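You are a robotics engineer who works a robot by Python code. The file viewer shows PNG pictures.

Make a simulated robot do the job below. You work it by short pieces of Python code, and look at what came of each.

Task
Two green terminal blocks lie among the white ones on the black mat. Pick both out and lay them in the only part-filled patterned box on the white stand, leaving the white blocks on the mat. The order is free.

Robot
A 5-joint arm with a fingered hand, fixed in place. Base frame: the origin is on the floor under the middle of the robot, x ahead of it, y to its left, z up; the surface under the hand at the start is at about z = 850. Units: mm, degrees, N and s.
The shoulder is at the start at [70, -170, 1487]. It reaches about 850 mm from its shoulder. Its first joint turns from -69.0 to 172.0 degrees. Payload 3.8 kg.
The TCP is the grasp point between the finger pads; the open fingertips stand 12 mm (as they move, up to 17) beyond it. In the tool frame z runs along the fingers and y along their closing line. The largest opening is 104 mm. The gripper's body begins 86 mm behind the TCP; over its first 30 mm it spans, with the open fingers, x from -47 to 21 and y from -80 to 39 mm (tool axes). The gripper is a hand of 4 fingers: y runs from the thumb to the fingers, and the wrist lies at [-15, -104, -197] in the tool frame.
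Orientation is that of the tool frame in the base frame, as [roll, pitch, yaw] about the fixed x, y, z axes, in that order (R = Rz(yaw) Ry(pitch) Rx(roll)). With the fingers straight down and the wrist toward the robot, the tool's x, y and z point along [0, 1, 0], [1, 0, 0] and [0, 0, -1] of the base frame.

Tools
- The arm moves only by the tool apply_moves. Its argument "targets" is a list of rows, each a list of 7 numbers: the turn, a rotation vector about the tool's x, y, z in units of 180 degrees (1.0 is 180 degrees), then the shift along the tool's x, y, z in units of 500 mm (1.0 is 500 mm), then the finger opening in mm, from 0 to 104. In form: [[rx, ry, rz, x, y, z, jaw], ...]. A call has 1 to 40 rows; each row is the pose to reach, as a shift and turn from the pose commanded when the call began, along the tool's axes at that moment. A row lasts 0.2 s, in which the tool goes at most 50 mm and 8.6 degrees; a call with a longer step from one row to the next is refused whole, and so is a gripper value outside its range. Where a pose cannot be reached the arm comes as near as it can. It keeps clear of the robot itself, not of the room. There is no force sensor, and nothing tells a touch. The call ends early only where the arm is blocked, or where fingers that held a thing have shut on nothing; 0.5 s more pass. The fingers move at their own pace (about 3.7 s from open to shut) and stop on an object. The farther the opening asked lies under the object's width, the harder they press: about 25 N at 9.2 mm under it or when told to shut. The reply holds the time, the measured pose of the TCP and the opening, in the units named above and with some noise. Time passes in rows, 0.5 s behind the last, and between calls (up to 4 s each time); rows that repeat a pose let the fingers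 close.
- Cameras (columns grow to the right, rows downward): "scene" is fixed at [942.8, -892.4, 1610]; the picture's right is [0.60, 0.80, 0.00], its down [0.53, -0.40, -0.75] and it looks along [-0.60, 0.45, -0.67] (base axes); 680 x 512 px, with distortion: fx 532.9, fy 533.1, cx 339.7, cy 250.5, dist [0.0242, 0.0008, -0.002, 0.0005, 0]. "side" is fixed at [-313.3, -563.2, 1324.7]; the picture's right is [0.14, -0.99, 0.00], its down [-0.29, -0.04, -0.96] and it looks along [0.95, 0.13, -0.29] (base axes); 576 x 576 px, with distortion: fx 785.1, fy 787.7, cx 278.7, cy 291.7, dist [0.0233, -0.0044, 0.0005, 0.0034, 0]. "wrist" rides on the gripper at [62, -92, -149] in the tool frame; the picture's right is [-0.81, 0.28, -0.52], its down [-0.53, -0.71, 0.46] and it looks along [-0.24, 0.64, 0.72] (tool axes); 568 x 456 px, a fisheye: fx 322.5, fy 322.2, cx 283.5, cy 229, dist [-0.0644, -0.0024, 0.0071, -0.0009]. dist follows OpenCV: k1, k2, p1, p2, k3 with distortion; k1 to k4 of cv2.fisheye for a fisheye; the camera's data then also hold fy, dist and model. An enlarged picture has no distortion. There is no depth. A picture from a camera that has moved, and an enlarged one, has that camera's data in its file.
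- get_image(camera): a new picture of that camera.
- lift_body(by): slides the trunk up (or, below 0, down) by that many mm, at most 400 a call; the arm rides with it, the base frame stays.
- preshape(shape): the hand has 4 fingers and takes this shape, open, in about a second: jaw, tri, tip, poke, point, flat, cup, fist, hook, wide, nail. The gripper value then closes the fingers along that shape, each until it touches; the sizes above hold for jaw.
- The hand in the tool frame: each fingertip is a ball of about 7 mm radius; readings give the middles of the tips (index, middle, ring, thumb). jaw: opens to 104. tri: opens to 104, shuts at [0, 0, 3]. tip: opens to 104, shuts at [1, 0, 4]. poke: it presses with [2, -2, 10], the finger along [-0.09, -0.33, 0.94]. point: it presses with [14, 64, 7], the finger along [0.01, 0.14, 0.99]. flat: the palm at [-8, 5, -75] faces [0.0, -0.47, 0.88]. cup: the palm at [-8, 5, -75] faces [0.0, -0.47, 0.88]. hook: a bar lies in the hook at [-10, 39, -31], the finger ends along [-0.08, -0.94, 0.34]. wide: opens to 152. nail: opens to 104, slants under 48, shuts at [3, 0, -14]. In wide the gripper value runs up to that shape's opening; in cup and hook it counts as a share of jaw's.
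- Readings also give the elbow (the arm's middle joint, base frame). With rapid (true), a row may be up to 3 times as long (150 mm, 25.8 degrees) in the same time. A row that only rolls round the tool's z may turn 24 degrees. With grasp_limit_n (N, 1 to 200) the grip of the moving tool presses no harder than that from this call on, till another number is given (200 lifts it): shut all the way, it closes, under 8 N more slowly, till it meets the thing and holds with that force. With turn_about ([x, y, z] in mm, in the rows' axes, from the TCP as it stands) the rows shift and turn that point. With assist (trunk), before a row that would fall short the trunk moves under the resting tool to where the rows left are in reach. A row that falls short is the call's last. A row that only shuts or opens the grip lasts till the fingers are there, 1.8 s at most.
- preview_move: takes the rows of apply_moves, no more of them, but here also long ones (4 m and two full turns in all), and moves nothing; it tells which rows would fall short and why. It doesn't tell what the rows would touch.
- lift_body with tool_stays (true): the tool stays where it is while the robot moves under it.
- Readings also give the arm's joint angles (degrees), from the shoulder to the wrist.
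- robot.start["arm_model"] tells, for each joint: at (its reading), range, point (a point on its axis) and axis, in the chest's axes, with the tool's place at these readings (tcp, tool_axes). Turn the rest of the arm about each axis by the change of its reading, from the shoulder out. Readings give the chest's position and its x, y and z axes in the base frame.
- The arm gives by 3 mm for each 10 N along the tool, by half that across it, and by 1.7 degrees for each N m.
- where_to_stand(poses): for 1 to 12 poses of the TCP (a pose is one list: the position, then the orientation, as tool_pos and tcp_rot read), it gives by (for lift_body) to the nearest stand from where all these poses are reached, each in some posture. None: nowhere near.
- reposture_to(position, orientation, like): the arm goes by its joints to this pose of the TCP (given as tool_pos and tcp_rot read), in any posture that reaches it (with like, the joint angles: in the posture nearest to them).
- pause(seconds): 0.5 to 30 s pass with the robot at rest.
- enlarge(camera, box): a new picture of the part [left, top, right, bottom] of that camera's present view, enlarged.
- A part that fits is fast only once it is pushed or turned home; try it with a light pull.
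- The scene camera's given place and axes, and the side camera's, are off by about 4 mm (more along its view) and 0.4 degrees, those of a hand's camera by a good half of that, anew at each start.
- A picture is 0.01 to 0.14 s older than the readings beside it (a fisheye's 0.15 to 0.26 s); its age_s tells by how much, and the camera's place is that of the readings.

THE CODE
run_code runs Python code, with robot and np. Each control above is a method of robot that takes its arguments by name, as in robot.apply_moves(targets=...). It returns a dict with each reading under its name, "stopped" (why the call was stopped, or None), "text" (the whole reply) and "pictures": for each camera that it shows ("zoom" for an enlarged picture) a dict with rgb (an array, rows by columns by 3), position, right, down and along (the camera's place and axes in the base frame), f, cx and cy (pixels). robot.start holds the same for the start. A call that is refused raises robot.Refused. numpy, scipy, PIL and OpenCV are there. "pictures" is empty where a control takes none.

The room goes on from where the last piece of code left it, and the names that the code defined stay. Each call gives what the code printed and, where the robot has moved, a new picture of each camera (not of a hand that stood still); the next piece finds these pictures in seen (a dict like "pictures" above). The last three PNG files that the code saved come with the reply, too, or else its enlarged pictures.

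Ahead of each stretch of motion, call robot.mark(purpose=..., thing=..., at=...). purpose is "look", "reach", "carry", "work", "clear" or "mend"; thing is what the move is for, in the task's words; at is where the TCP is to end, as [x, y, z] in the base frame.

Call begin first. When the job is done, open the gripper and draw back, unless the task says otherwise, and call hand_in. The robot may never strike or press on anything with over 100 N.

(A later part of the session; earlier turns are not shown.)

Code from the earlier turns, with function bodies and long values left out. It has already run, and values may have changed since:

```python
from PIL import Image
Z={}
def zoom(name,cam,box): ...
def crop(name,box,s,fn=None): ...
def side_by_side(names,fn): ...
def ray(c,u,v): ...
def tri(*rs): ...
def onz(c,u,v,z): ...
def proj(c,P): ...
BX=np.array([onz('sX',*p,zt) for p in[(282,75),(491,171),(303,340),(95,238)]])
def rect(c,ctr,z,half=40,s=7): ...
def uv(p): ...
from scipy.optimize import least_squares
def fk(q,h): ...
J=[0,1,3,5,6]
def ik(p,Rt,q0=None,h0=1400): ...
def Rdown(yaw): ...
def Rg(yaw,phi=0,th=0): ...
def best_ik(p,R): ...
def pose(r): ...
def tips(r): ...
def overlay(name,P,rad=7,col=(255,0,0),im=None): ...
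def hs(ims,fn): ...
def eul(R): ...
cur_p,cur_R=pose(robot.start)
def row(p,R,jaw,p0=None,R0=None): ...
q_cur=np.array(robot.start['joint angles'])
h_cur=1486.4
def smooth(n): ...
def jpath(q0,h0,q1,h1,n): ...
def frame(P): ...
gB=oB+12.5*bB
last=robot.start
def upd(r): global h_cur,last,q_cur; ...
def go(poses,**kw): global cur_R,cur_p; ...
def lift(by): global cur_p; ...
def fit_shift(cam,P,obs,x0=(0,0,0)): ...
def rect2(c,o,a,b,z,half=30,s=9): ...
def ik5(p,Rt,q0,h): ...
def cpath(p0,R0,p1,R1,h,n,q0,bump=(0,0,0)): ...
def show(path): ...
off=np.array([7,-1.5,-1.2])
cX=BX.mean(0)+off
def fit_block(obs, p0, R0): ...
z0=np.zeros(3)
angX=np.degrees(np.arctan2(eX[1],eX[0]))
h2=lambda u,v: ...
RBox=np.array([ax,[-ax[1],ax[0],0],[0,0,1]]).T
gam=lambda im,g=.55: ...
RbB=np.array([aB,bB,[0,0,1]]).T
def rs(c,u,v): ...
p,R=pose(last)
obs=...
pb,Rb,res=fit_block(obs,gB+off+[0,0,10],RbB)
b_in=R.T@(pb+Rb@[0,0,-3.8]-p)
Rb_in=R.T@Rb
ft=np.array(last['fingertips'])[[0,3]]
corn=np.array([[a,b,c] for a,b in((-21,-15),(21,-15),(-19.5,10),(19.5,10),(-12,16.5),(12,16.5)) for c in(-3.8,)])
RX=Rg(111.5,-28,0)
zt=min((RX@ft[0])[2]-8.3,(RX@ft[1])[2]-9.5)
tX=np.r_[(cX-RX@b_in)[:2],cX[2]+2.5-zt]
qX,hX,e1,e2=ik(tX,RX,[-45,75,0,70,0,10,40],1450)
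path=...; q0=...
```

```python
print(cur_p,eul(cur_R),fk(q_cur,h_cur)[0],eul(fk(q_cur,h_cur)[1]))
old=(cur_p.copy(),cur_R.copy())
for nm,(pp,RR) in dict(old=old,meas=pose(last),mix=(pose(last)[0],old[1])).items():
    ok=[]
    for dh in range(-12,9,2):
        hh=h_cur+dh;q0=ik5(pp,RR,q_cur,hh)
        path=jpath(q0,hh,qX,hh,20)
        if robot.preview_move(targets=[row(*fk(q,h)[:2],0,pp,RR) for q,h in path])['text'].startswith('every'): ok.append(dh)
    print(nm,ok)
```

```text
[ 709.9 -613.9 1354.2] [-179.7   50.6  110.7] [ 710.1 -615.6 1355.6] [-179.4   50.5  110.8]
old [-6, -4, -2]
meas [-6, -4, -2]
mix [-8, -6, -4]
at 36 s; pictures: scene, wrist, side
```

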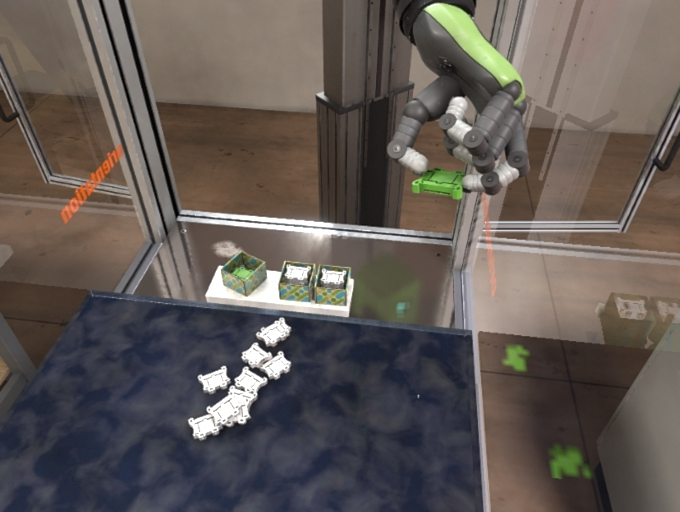

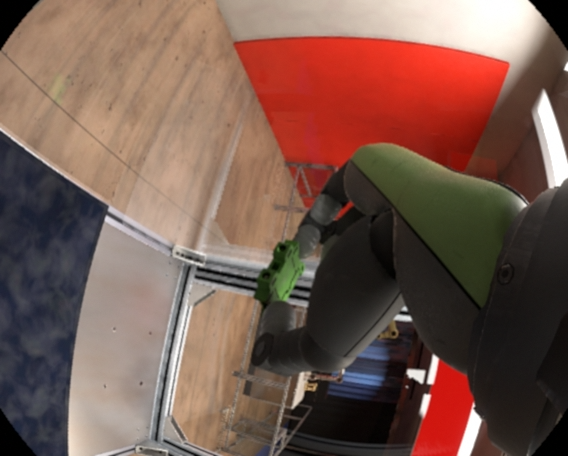

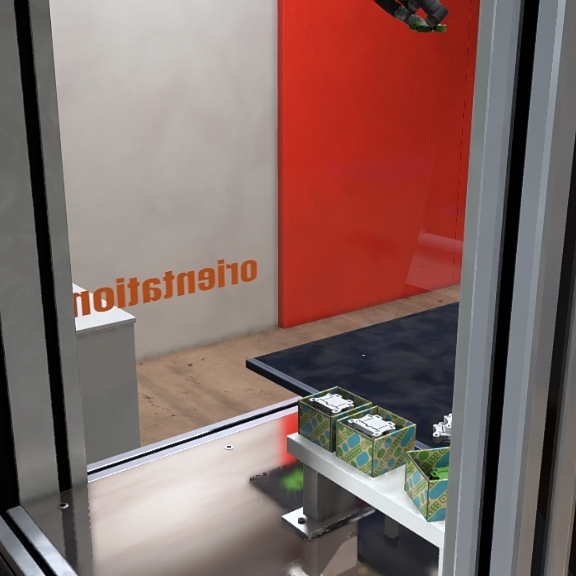

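```python
cur_p,cur_R=pose(last);hh=h_cur-3.5
path=jpath(ik5(cur_p,cur_R,q_cur,hh),hh,qX,hh,20)
go([(*fk(q,h)[:2],0) for q,h in path]);print(cur_p,eul(cur_R))
zoom('s1','scene',[195,225,295,300]); zoom('d1','side',[390,400,480,490]); zoom('w1','wrist',[185,210,345,370])
hs([Z['s1']['rgb'],Z['d1']['rgb']],'H.png');Image.fromarray(Z['w1']['rgb']).resize((1136,1136),Image.BICUBIC).save('W.png')
p,R=pose(last);print('kin',(p+R@b_in-cX)@RBox,'tips',(tips(last)[[0,3]]-cX)@RBox)
```

```text
time: 40.3
tool_pos: [325.6, -639.0, 1001.6]
tcp_rot: [179.7, 28.4, 111.5]
width: 30.0
shape: nail
fingertips: [[2.2, 22.4, -14.1], [-9.3, -3.8, -53.8], [-24.8, -4.8, -61.4], [2.0, -24.3, -15.7]]
joint angles: [-42.7, 73.7, 0.0, 72.9, 0.0, 9.3, 39.2]
elbow: [27.7, -494.6, 1382.6]
joints allow a turn about the tool's z of: [0.0, 0.0]
trunk travel left (down, up): [-924.0, 16.0]
chest position: [-0.1, -2.2, 1472.5]
chest axes: [[1.0, 0.0, 0.0], [0.0, 1.0, 0.0002], [0.0, -0.0002, 1.0]]
[ 326.3 -638.5 1000. ] [-180.    28.   111.5]
kin [-0.9 -0.2 25.4] tips [[ 22.5  -1.6  30.8]
 [-24.2  -1.6  32.1]]
at 40 s; pictures: scene, wrist, side, H.png, W.png
```

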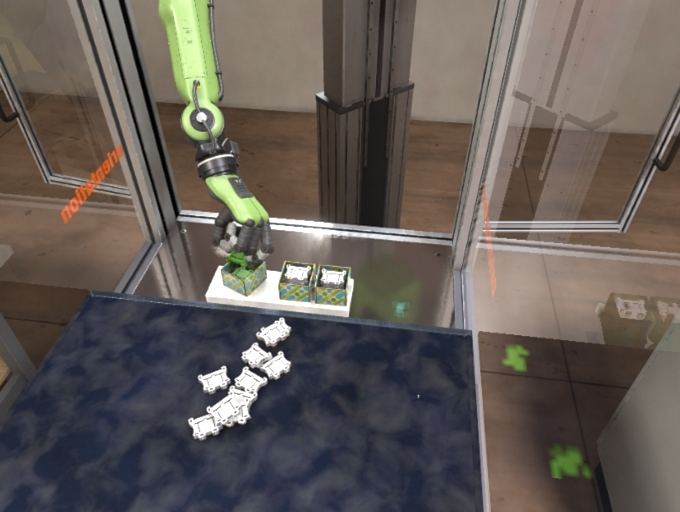

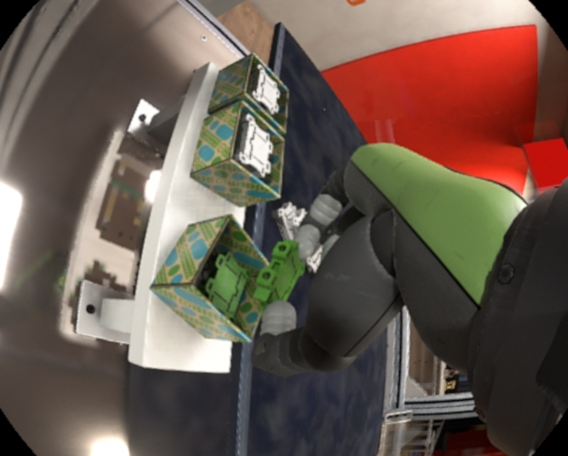

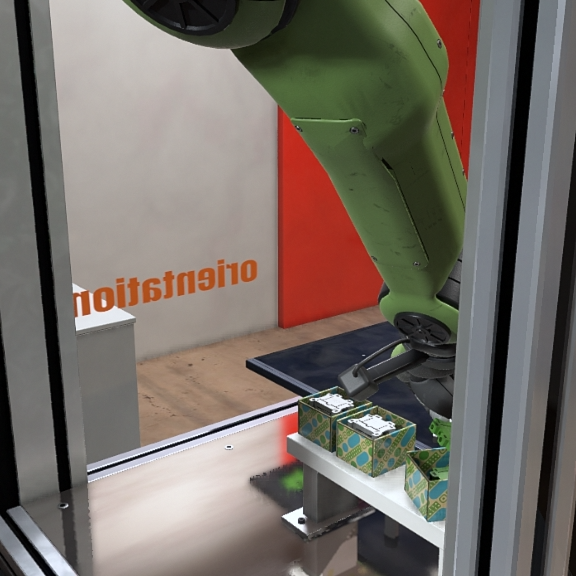

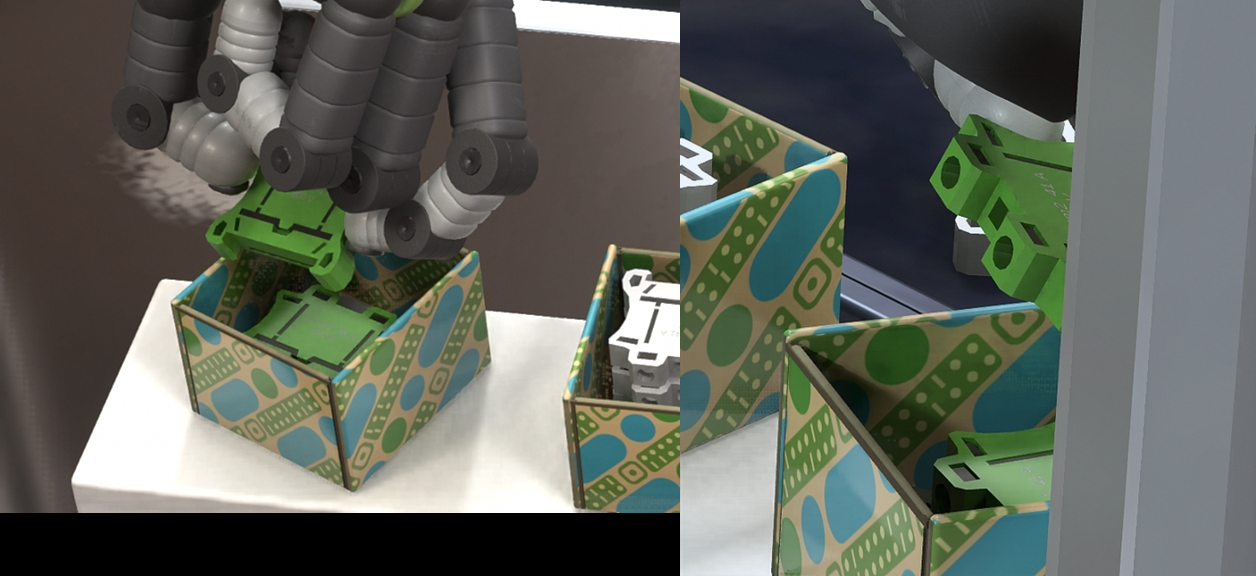

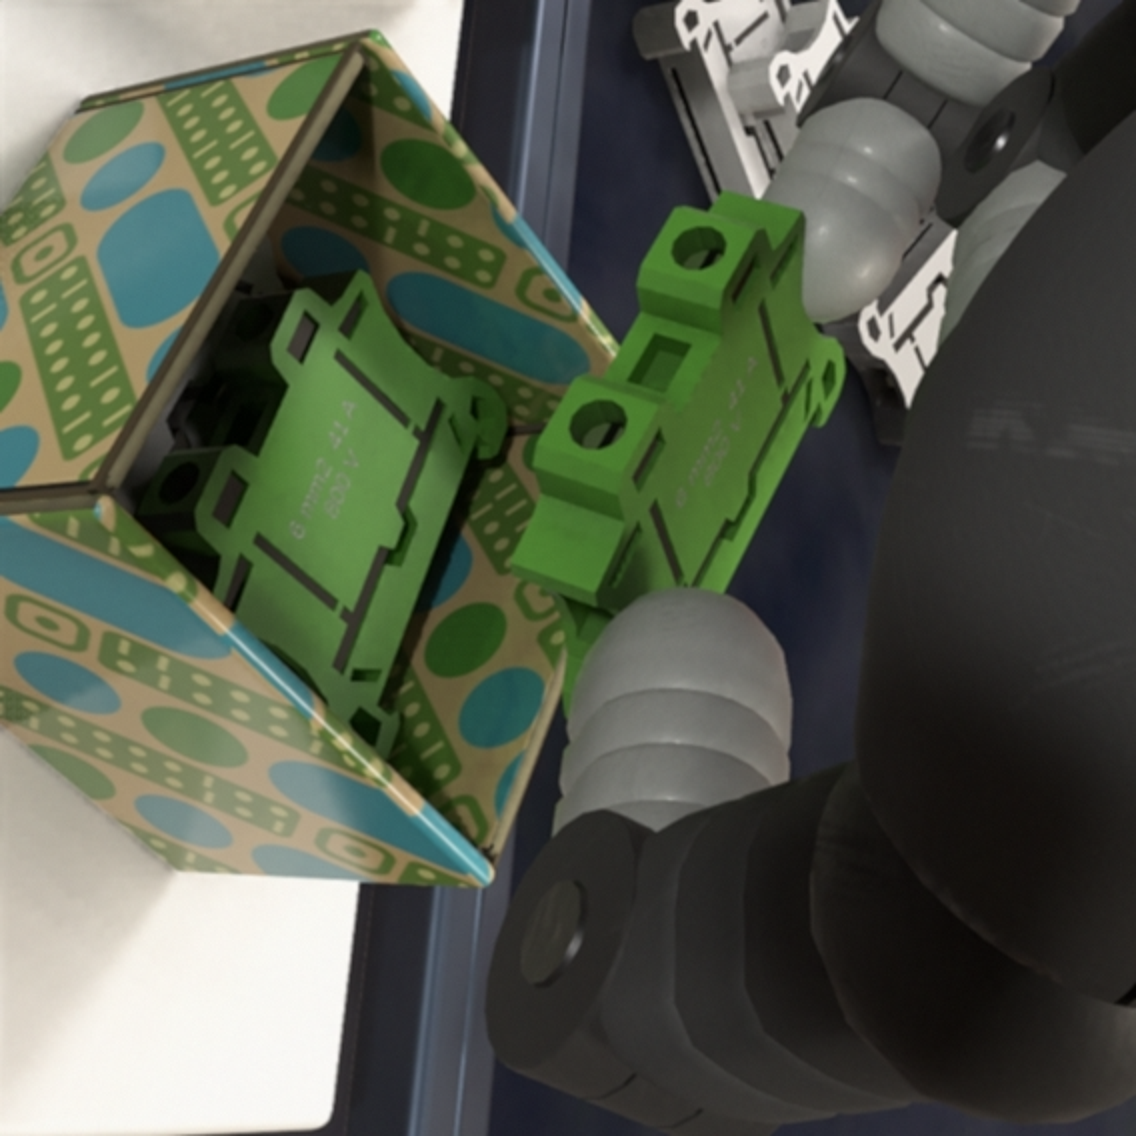

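```python
ow=[('w1',k,h2(*o),z0) for k,o in dict(t1=(649,462),t2=(744,279),c1=(626,560),c2=(783,260),f2=(829,380)).items()]
of_=[('d1','t2',(299,156),off),('d1','t1',(354,233),off),('d1','c2',(311,137),off),('s1','f2',(329,259),off),('s1','f1',(219,230),off)]
sh,res=fit_shift('w1',BX[[0,1,3]],[h2(104,508),h2(374,40),h2(485,876)]);print('box by wrist: shift',sh,res)
C8=np.array([[a,b,c] for a,b in((-21,-13),(21,-13),(-19.5,10),(19.5,10)) for c in(0,-7.6)])
for nm,o,c in(('wrist',ow,BX.mean(0)+sh),('fixed',of_,cX),('all',ow+of_,cX)):
    pb,Rb,res=fit_block(o,p+R@b_in,R@Rb_in);print(nm,pb,eul(Rb),'mid in box frame',(pb+Rb@[0,0,-3.8]-c)@RBox,res)
    print(((pb+C8@Rb.T-c)@RBox).T)
print((BX-BX.mean(0))@RBox)
```

```text
box by wrist: shift [ 5.2  2.2 -1.7] [-0.2  1.6 -0.8 -0.7  1.  -1.3]
wrist [ 318.  -627.8 1013.5] [19.5 -9.4 20.8] mid in box frame [-1.9 -0.2 28.2] [-0.1 -0.   0.1  0.   0.   0.  -0.  -0.   0.  -0. ]
[[-22.5 -21.3  18.9  20.1 -22.2 -21.1  16.2  17.4]
 [-13.7 -11.1 -13.7 -11.2   8.   10.5   7.9  10.5]
 [ 24.   16.9  30.9  23.8  31.8  24.8  38.2  31.1]]
fixed [ 325.2 -632.4 1010.8] [10.6 -9.8 21.4] mid in box frame [ 2.9 -3.5 24.9] [ 0.6  0.3  0.6  0.6  0.7 -0.3  0.7  0.1  1.2 -1. ]
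[[-17.9 -16.6  23.5  24.8 -17.3 -16.1  21.1  22.4]
 [-17.2 -15.7 -16.8 -15.4   5.5   6.9   5.8   7.2]
 [ 22.7  15.3  29.8  22.4  27.1  19.7  33.7  26.3]]
all [ 323.6 -631.4 1010.1] [16.8 -9.5 21. ] mid in box frame [ 1.7 -1.6 24.2] [ 0.3  0.1 -0.   0.8  0.6 -0.1 -0.   0.9  0.8  0.6  0.2  0.5  0.   0.7  0.2  0.3  1.2  0.3  1.9 -1. ]
[[-18.9 -17.7  22.5  23.7 -18.6 -17.4  19.9  21.1]
 [-15.2 -13.  -15.1 -12.9   6.8   9.    6.9   9.1]
 [ 20.6  13.5  27.6  20.4  27.5  20.3  33.9  26.7]]
[[-25.7  27.3   0. ]
 [ 26.2  27.4   0. ]
 [ 25.2 -27.4   0. ]
 [-25.7 -27.3   0. ]]
at 40 s; pictures: none, as the robot has not moved
```

```python
BM=cX+np.array([[-25.7,27.3,0],[25.7,27.3,0],[25.7,-27.3,0],[-25.7,-27.3,0]])@RBox.T
def reg(cam,idx,obs):
    r=least_squares(lambda x:np.r_[(proj(cam,BM[idx]-x)-np.array(obs)).ravel()*np.linalg.norm(cX-Z[cam]['position'])/Z[cam]['f'],0.05*(x-(z0 if cam[0]=='w' else off))],off);print(cam,r.x,r.fun);return r.x
os_=reg('s1',[1,2,3],[(475,253),(333,383),(174,302)]);od=reg('d1',[0,1],[(255,519),(111,333)]);owr=reg('w1',[0,1,3],[h2(104,508),h2(374,40),h2(485,876)])
o2=[(c,k,o,{'s1':os_,'d1':od,'w1':owr}[c]) for c,k,o,_ in ow+of_]
pb,Rb,res=fit_block(o2,p+R@b_in,R@Rb_in);print(pb,eul(Rb),'mid in box frame',(pb+Rb@[0,0,-3.8]-cX)@RBox,res)
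print(((pb+C8@Rb.T-cX)@RBox).T)
```

```text
s1 [ 5.  -0.7 -3.2] [-0.2 -0.2  0.3 -0.2 -0.1  0.4 -0.1  0.  -0.1]
d1 [ 3.7 -3.5  0.3] [ 0.3 -0.  -0.4  0.  -0.2 -0.1  0.1]
w1 [ 2.2 -4.1 -0.1] [-0.1  0.1 -0.2  0.   0.3 -0.2  0.1 -0.2 -0. ]
[ 323.6 -633.6 1010.9] [ 17.9 -10.2  22.1] mid in box frame [ 1.  -3.5 25.1] [-0.5  0.  -0.6  0.2 -0.2 -0.1 -0.6  0.1  0.  -0.5  0.2 -0.5  0.3 -0.3  0.1 -0.7 -0.2  0.3  0.  -0.3]
[[-19.3 -18.1  22.   23.2 -19.6 -18.3  18.8  20.1]
 [-17.5 -15.2 -16.6 -14.3   4.4   6.7   5.2   7.6]
 [ 21.   13.9  28.4  21.3  28.2  21.1  35.1  28. ]]
at 40 s; pictures: none, as the robot has not moved
```

```python
robot.mark(purpose='carry',thing='far green terminal block',at=[325.6,-639.0,981.4])
lift(-20.2)
zoom('s1','scene',[205,235,285,295]); zoom('d1','side',[398,420,468,490]); zoom('w1','wrist',[205,190,365,350])
hs([Z['s1']['rgb'],Z['d1']['rgb']],'H.png');Image.fromarray(Z['w1']['rgb']).save('W.png')
p,R=pose(last);print('kin',(p+R@b_in-cX)@RBox,'tips',(tips(last)[[0,3]]-cX)@RBox)
```

```text
time: 41.3
tool_pos: [326.3, -639.7, 981.8]
tcp_rot: [179.7, 28.3, 111.4]
width: 30.0
shape: nail
fingertips: [[2.2, 22.4, -14.1], [-9.3, -3.8, -53.8], [-24.8, -4.8, -61.4], [2.0, -24.3, -15.7]]
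joint angles: [-42.8, 73.9, 0.0, 72.8, 0.0, 9.4, 39.4]
elbow: [26.3, -499.0, 1365.3]
trunk travel left (down, up): [-904.0, 36.0]
chest position: [0.1, 1.2, 1451.4]
chest axes: [[1.0, 0.0, 0.0001], [0.0, 1.0, 0.0001], [-0.0001, -0.0001, 1.0]]
kin [-0.4 -1.1  5.6] tips [[ 23.   -2.5  11. ]
 [-23.7  -2.5  12.3]]
at 41 s; pictures: scene, wrist, side, H.png, W.png
```

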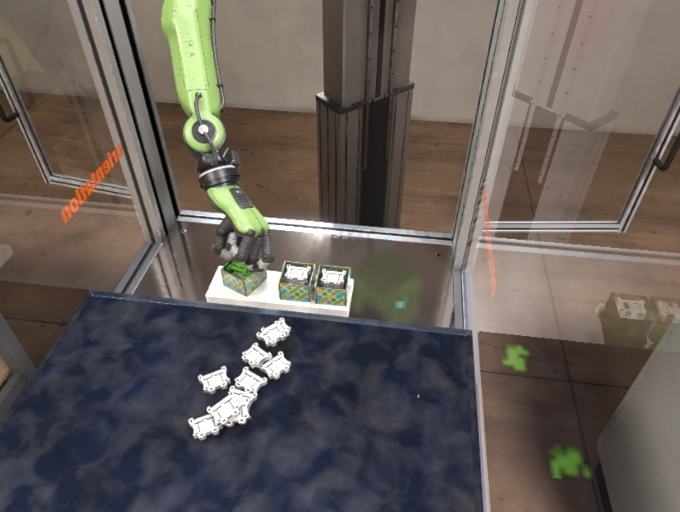

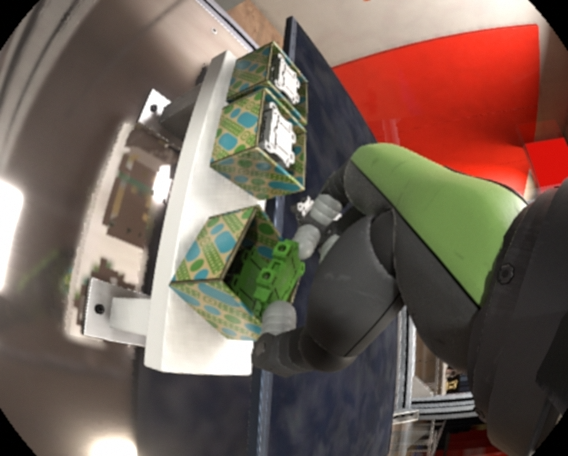

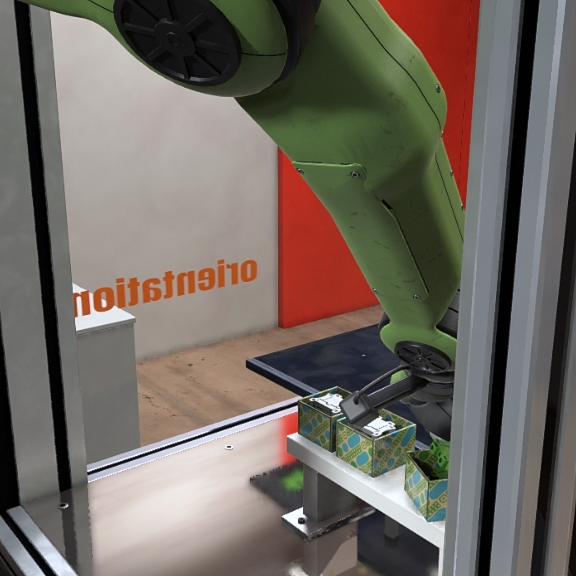

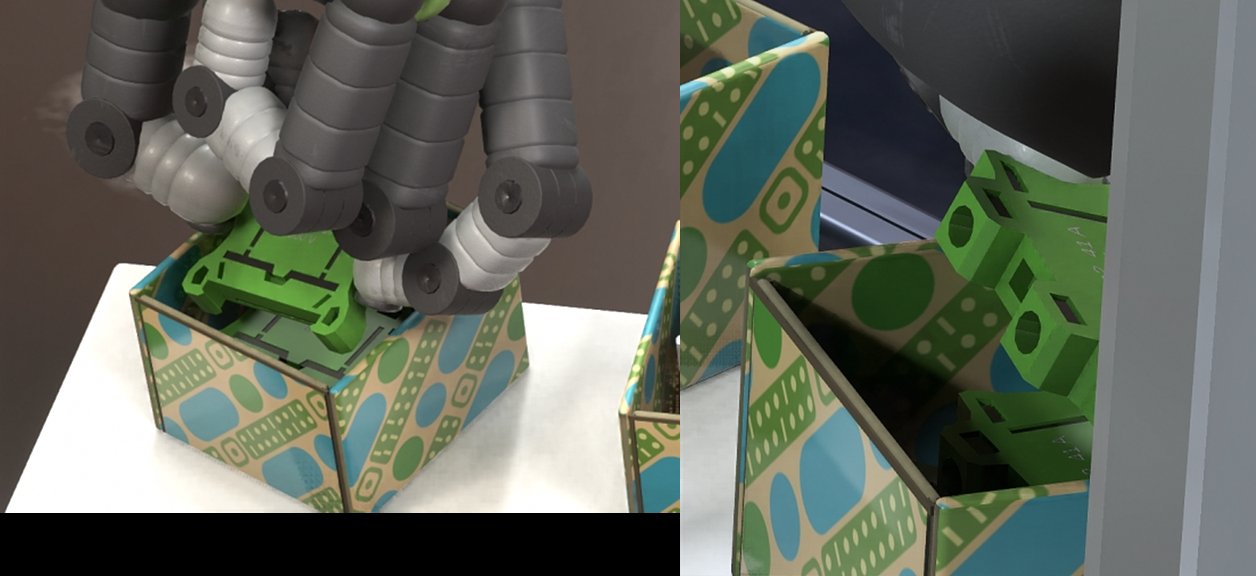

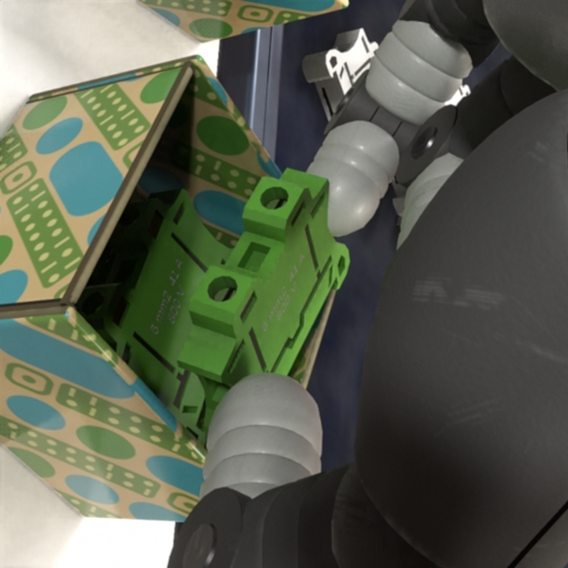

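```python
robot.mark(purpose='clear',thing='far green terminal block',at=[326.3,-639.7,981.8])
go([(cur_p,cur_R,43)])
zoom('s1','scene',[205,235,285,295]); zoom('d1','side',[398,420,468,490]); zoom('w1','wrist',[205,190,365,350])
hs([Z['s1']['rgb'],Z['d1']['rgb']],'H.png');Image.fromarray(Z['w1']['rgb']).save('W.png')
```

```text
time: 42.6
tool_pos: [326.3, -639.7, 981.6]
tcp_rot: [179.7, 28.3, 111.4]
width: 43.1
shape: nail
fingertips: [[1.3, 29.1, -13.8], [-8.8, -4.1, -47.0], [-25.4, -7.0, -56.1], [0.4, -29.6, -15.9]]
joint angles: [-42.8, 73.9, 0.0, 72.9, 0.0, 9.4, 39.4]
elbow: [26.3, -499.0, 1365.3]
joints allow a turn about the tool's z of: [0.0, 0.0]
trunk travel left (down, up): [-904.0, 36.0]
chest position: [0.2, 0.9, 1451.4]
chest axes: [[1.0, 0.0, 0.0], [0.0, 1.0, 0.0003], [0.0, -0.0003, 1.0]]
at 43 s; pictures: scene, wrist, side, H.png, W.png
```

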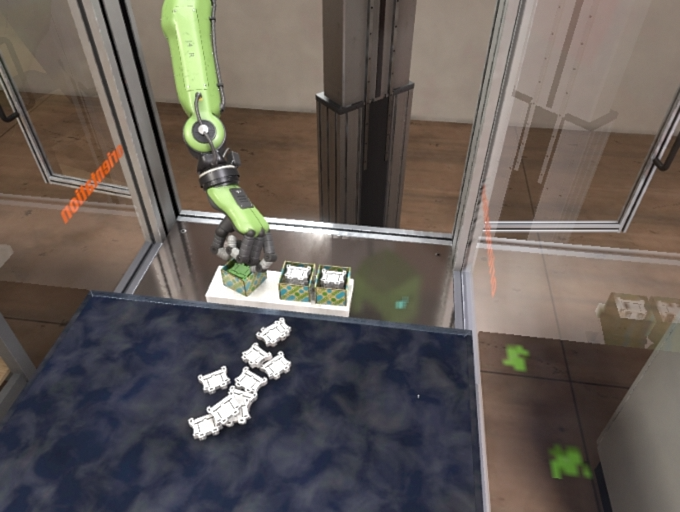

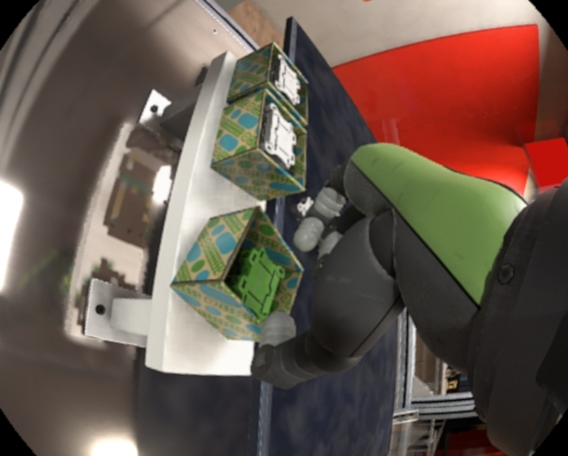

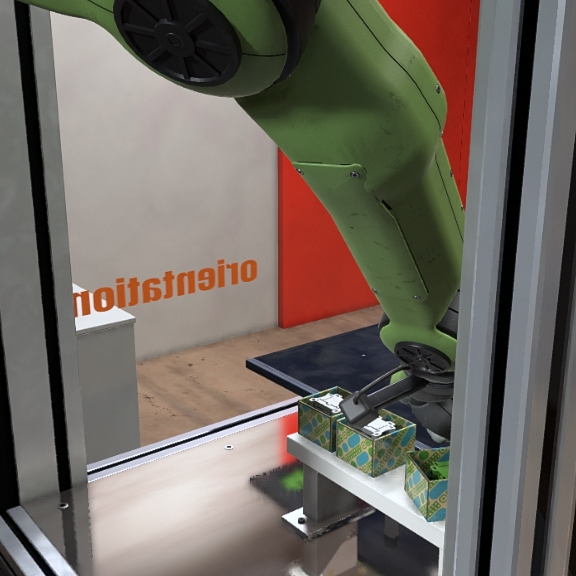

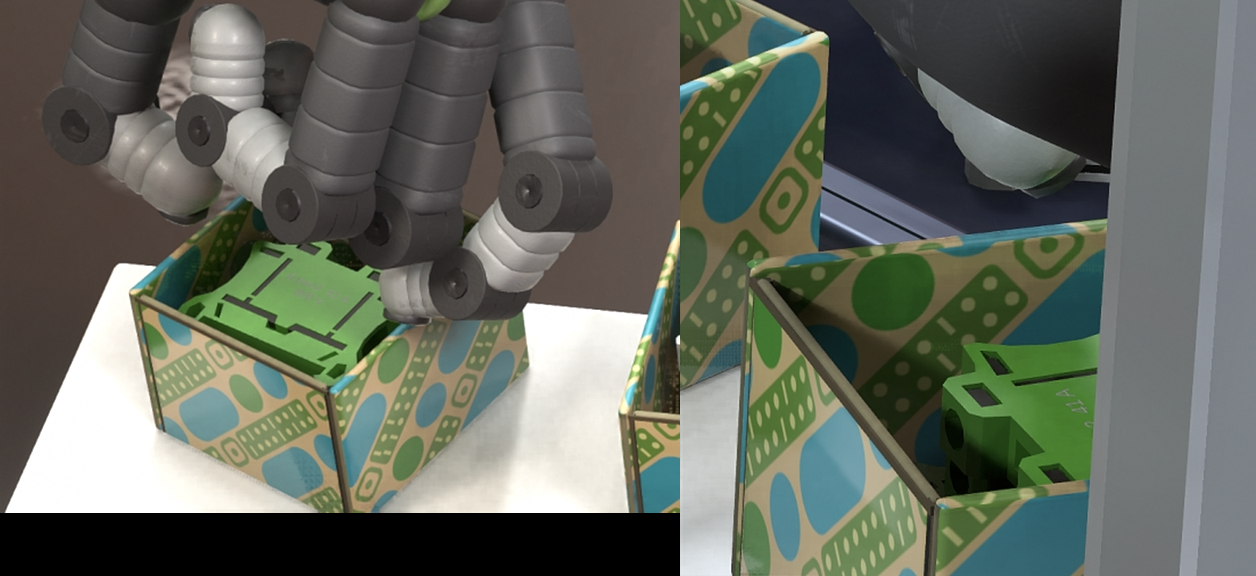

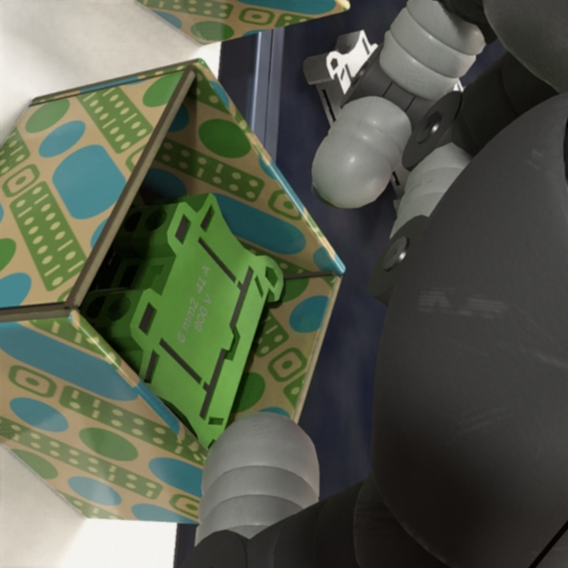

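```python
hh=hh-20.2
p_up=cur_p+[5,25,160]
path=cpath(cur_p,cur_R,p_up,cur_R,hh,9,qX);show(path)
robot.mark(purpose='clear',thing='part-filled patterned box',at=[float(x) for x in p_up])
go([(*fk(q,h)[:2],j) for (q,h),j in zip(path,(43,43,104,104,104,104,104,104,104))])
zoom('sE','scene',[200,220,370,330]);hs([Z['sbox']['rgb'],Z['sE']['rgb']],'H.png')
e=robot.get_image(camera='scene')['pictures']['scene']['rgb'];hs([Z['S']['rgb'],e],'W.png')
zoom('sP','scene',[150,305,340,448]);Image.fromarray(Z['sP']['rgb']).save('P.png')
```

```text
[-45.3  77.   73.5   9.9  43.2] tcp [-223.5  680.6  985.3] cam [-258.   532.7 1092.3] wr [-287.   571.7 1170.1] el [-329.7  377.9 1374.6] [-178.9   26.6  112.5] 
[-49.7  82.9  71.4  17.4  50.3] tcp [-221.6  679.3 1000. ] cam [-264.7  543.6 1119.3] wr [-293.2  590.9 1192.6] el [-319.5  396.8 1399.6] [-178.    21.3  115.5] 15 mm 6.0 deg
[-50.4  85.5  65.1  32.   53.9] tcp [-218.7  677.4 1021.3] cam [-282.6  556.9 1147.3] wr [-313.2  612.6 1213.4] el [-312.9  405.6 1409.3] [178.7  14.9 118.9] 22 mm 8.4 deg
[-50.   87.2  59.7  44.5  56.6] tcp [-215.4  675.2 1046.5] cam [-296.9  568.3 1174.7] wr [-328.4  630.5 1234.2] el [-307.8  411.7 1415.7] [175.3   9.9 122. ] 26 mm 7.1 deg
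[-49.4  88.8  55.2  54.7  59.1] tcp [-211.8  672.9 1073.1] cam [-306.9  578.6 1201.8] wr [-338.4  645.9 1255.5] el [-302.6  417.4 1422. ] [172.5   5.8 124.8] 27 mm 5.9 deg
[-48.8  90.3  51.6  62.9  61.5] tcp [-208.5  670.7 1098.3] cam [-313.4  587.4 1227. ] wr [-344.2  658.8 1275.7] el [-297.6  422.6 1428.3] [170.4   2.5 127.2] 26 mm 4.7 deg
[-48.2  91.7  49.   69.1  63.5] tcp [-205.7  668.8 1119.6] cam [-317.2  594.4 1248.1] wr [-347.   668.7 1292.9] el [-293.1  426.9 1433.8] [168.9  -0.1 129. ] 22 mm 3.5 deg
[-47.8  92.6  47.3  73.   65. ] tcp [-203.7  667.5 1134.3] cam [-319.1  599.1 1262.7] wr [-348.1  675.1 1304.9] el [-290.   429.7 1437.8] [168.   -1.7 130.3] 15 mm 2.2 deg
[-47.7  93.   46.7  74.4  65.5] tcp [-203.   667.1 1139.8] cam [-319.7  600.7 1268.2] wr [-348.3  677.4 1309.5] el [-288.8  430.8 1439.3] [167.7  -2.3 130.7] 6 mm 0.8 deg
time: 44.9
tool_pos: [331.7, -613.7, 1139.5]
tcp_rot: [167.6, -2.4, 131.1]
width: 90.4
shape: nail
fingertips: [[0.3, 58.3, 1.7], [-8.8, -4.1, -47.0], [-25.4, -7.0, -56.1], [0.6, -60.7, 1.2]]
joint angles: [-47.6, 93.0, 0.0, 46.6, 0.0, 74.6, 65.4]
elbow: [102.0, -512.8, 1439.5]
joints allow a turn about the tool's z of: [0.0, 0.0]
trunk travel left (down, up): [-904.0, 36.0]
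chest position: [0.0, -0.9, 1449.4]
chest axes: [[1.0, 0.0, -0.0001], [0.0, 1.0, 0.0007], [0.0001, -0.0007, 1.0]]
at 46 s; pictures: scene, wrist, side, H.png, W.png, P.png
```

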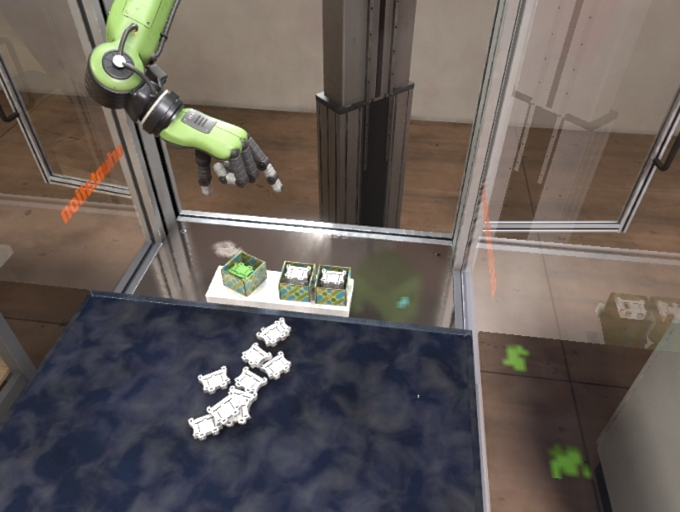

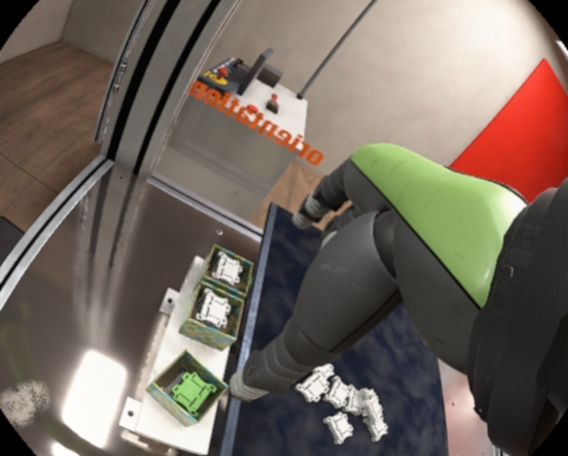

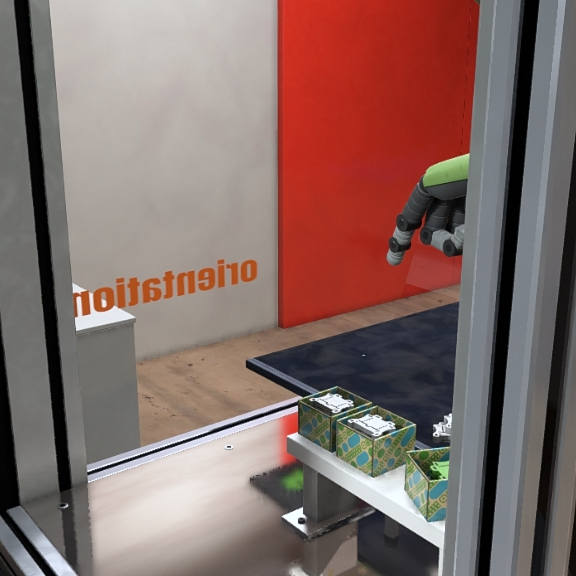

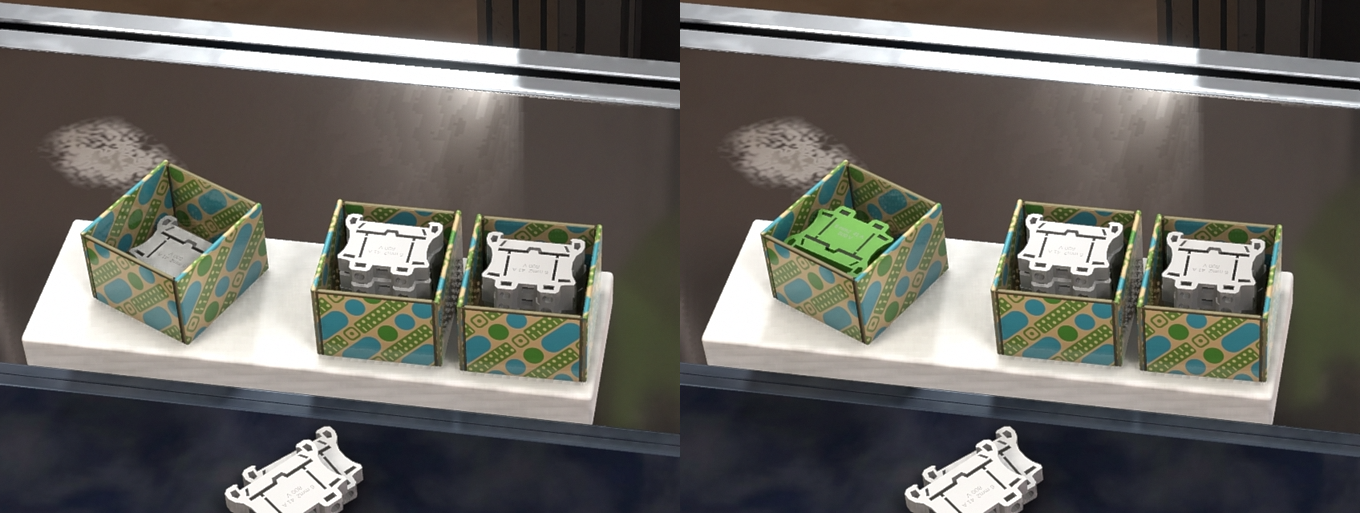

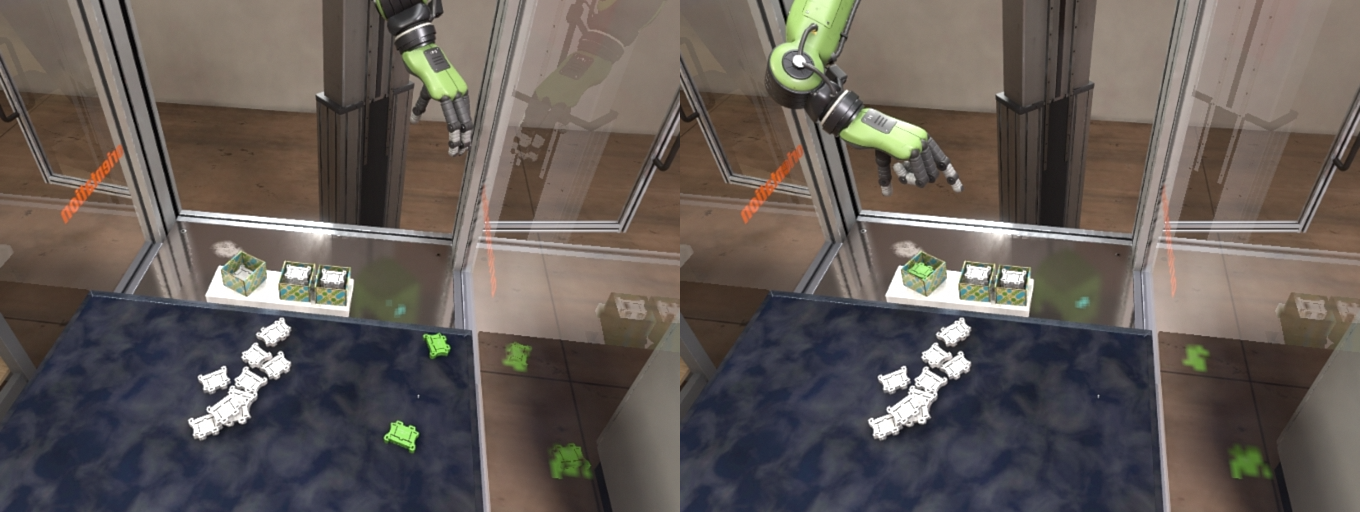

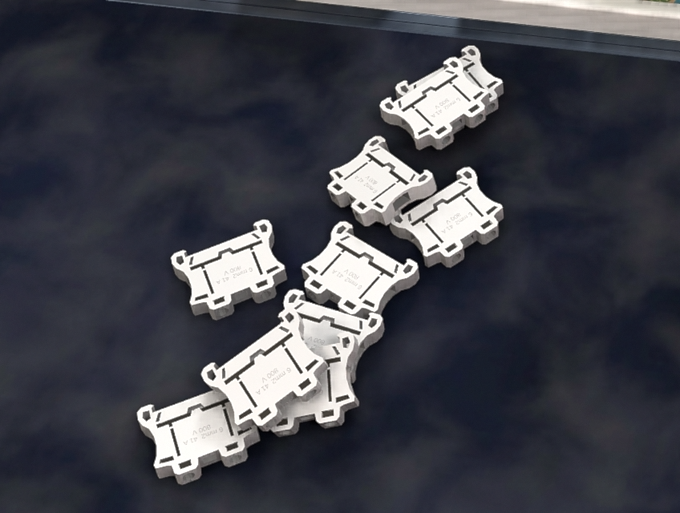

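Request:
hand_in()

```text
Handed in.
```

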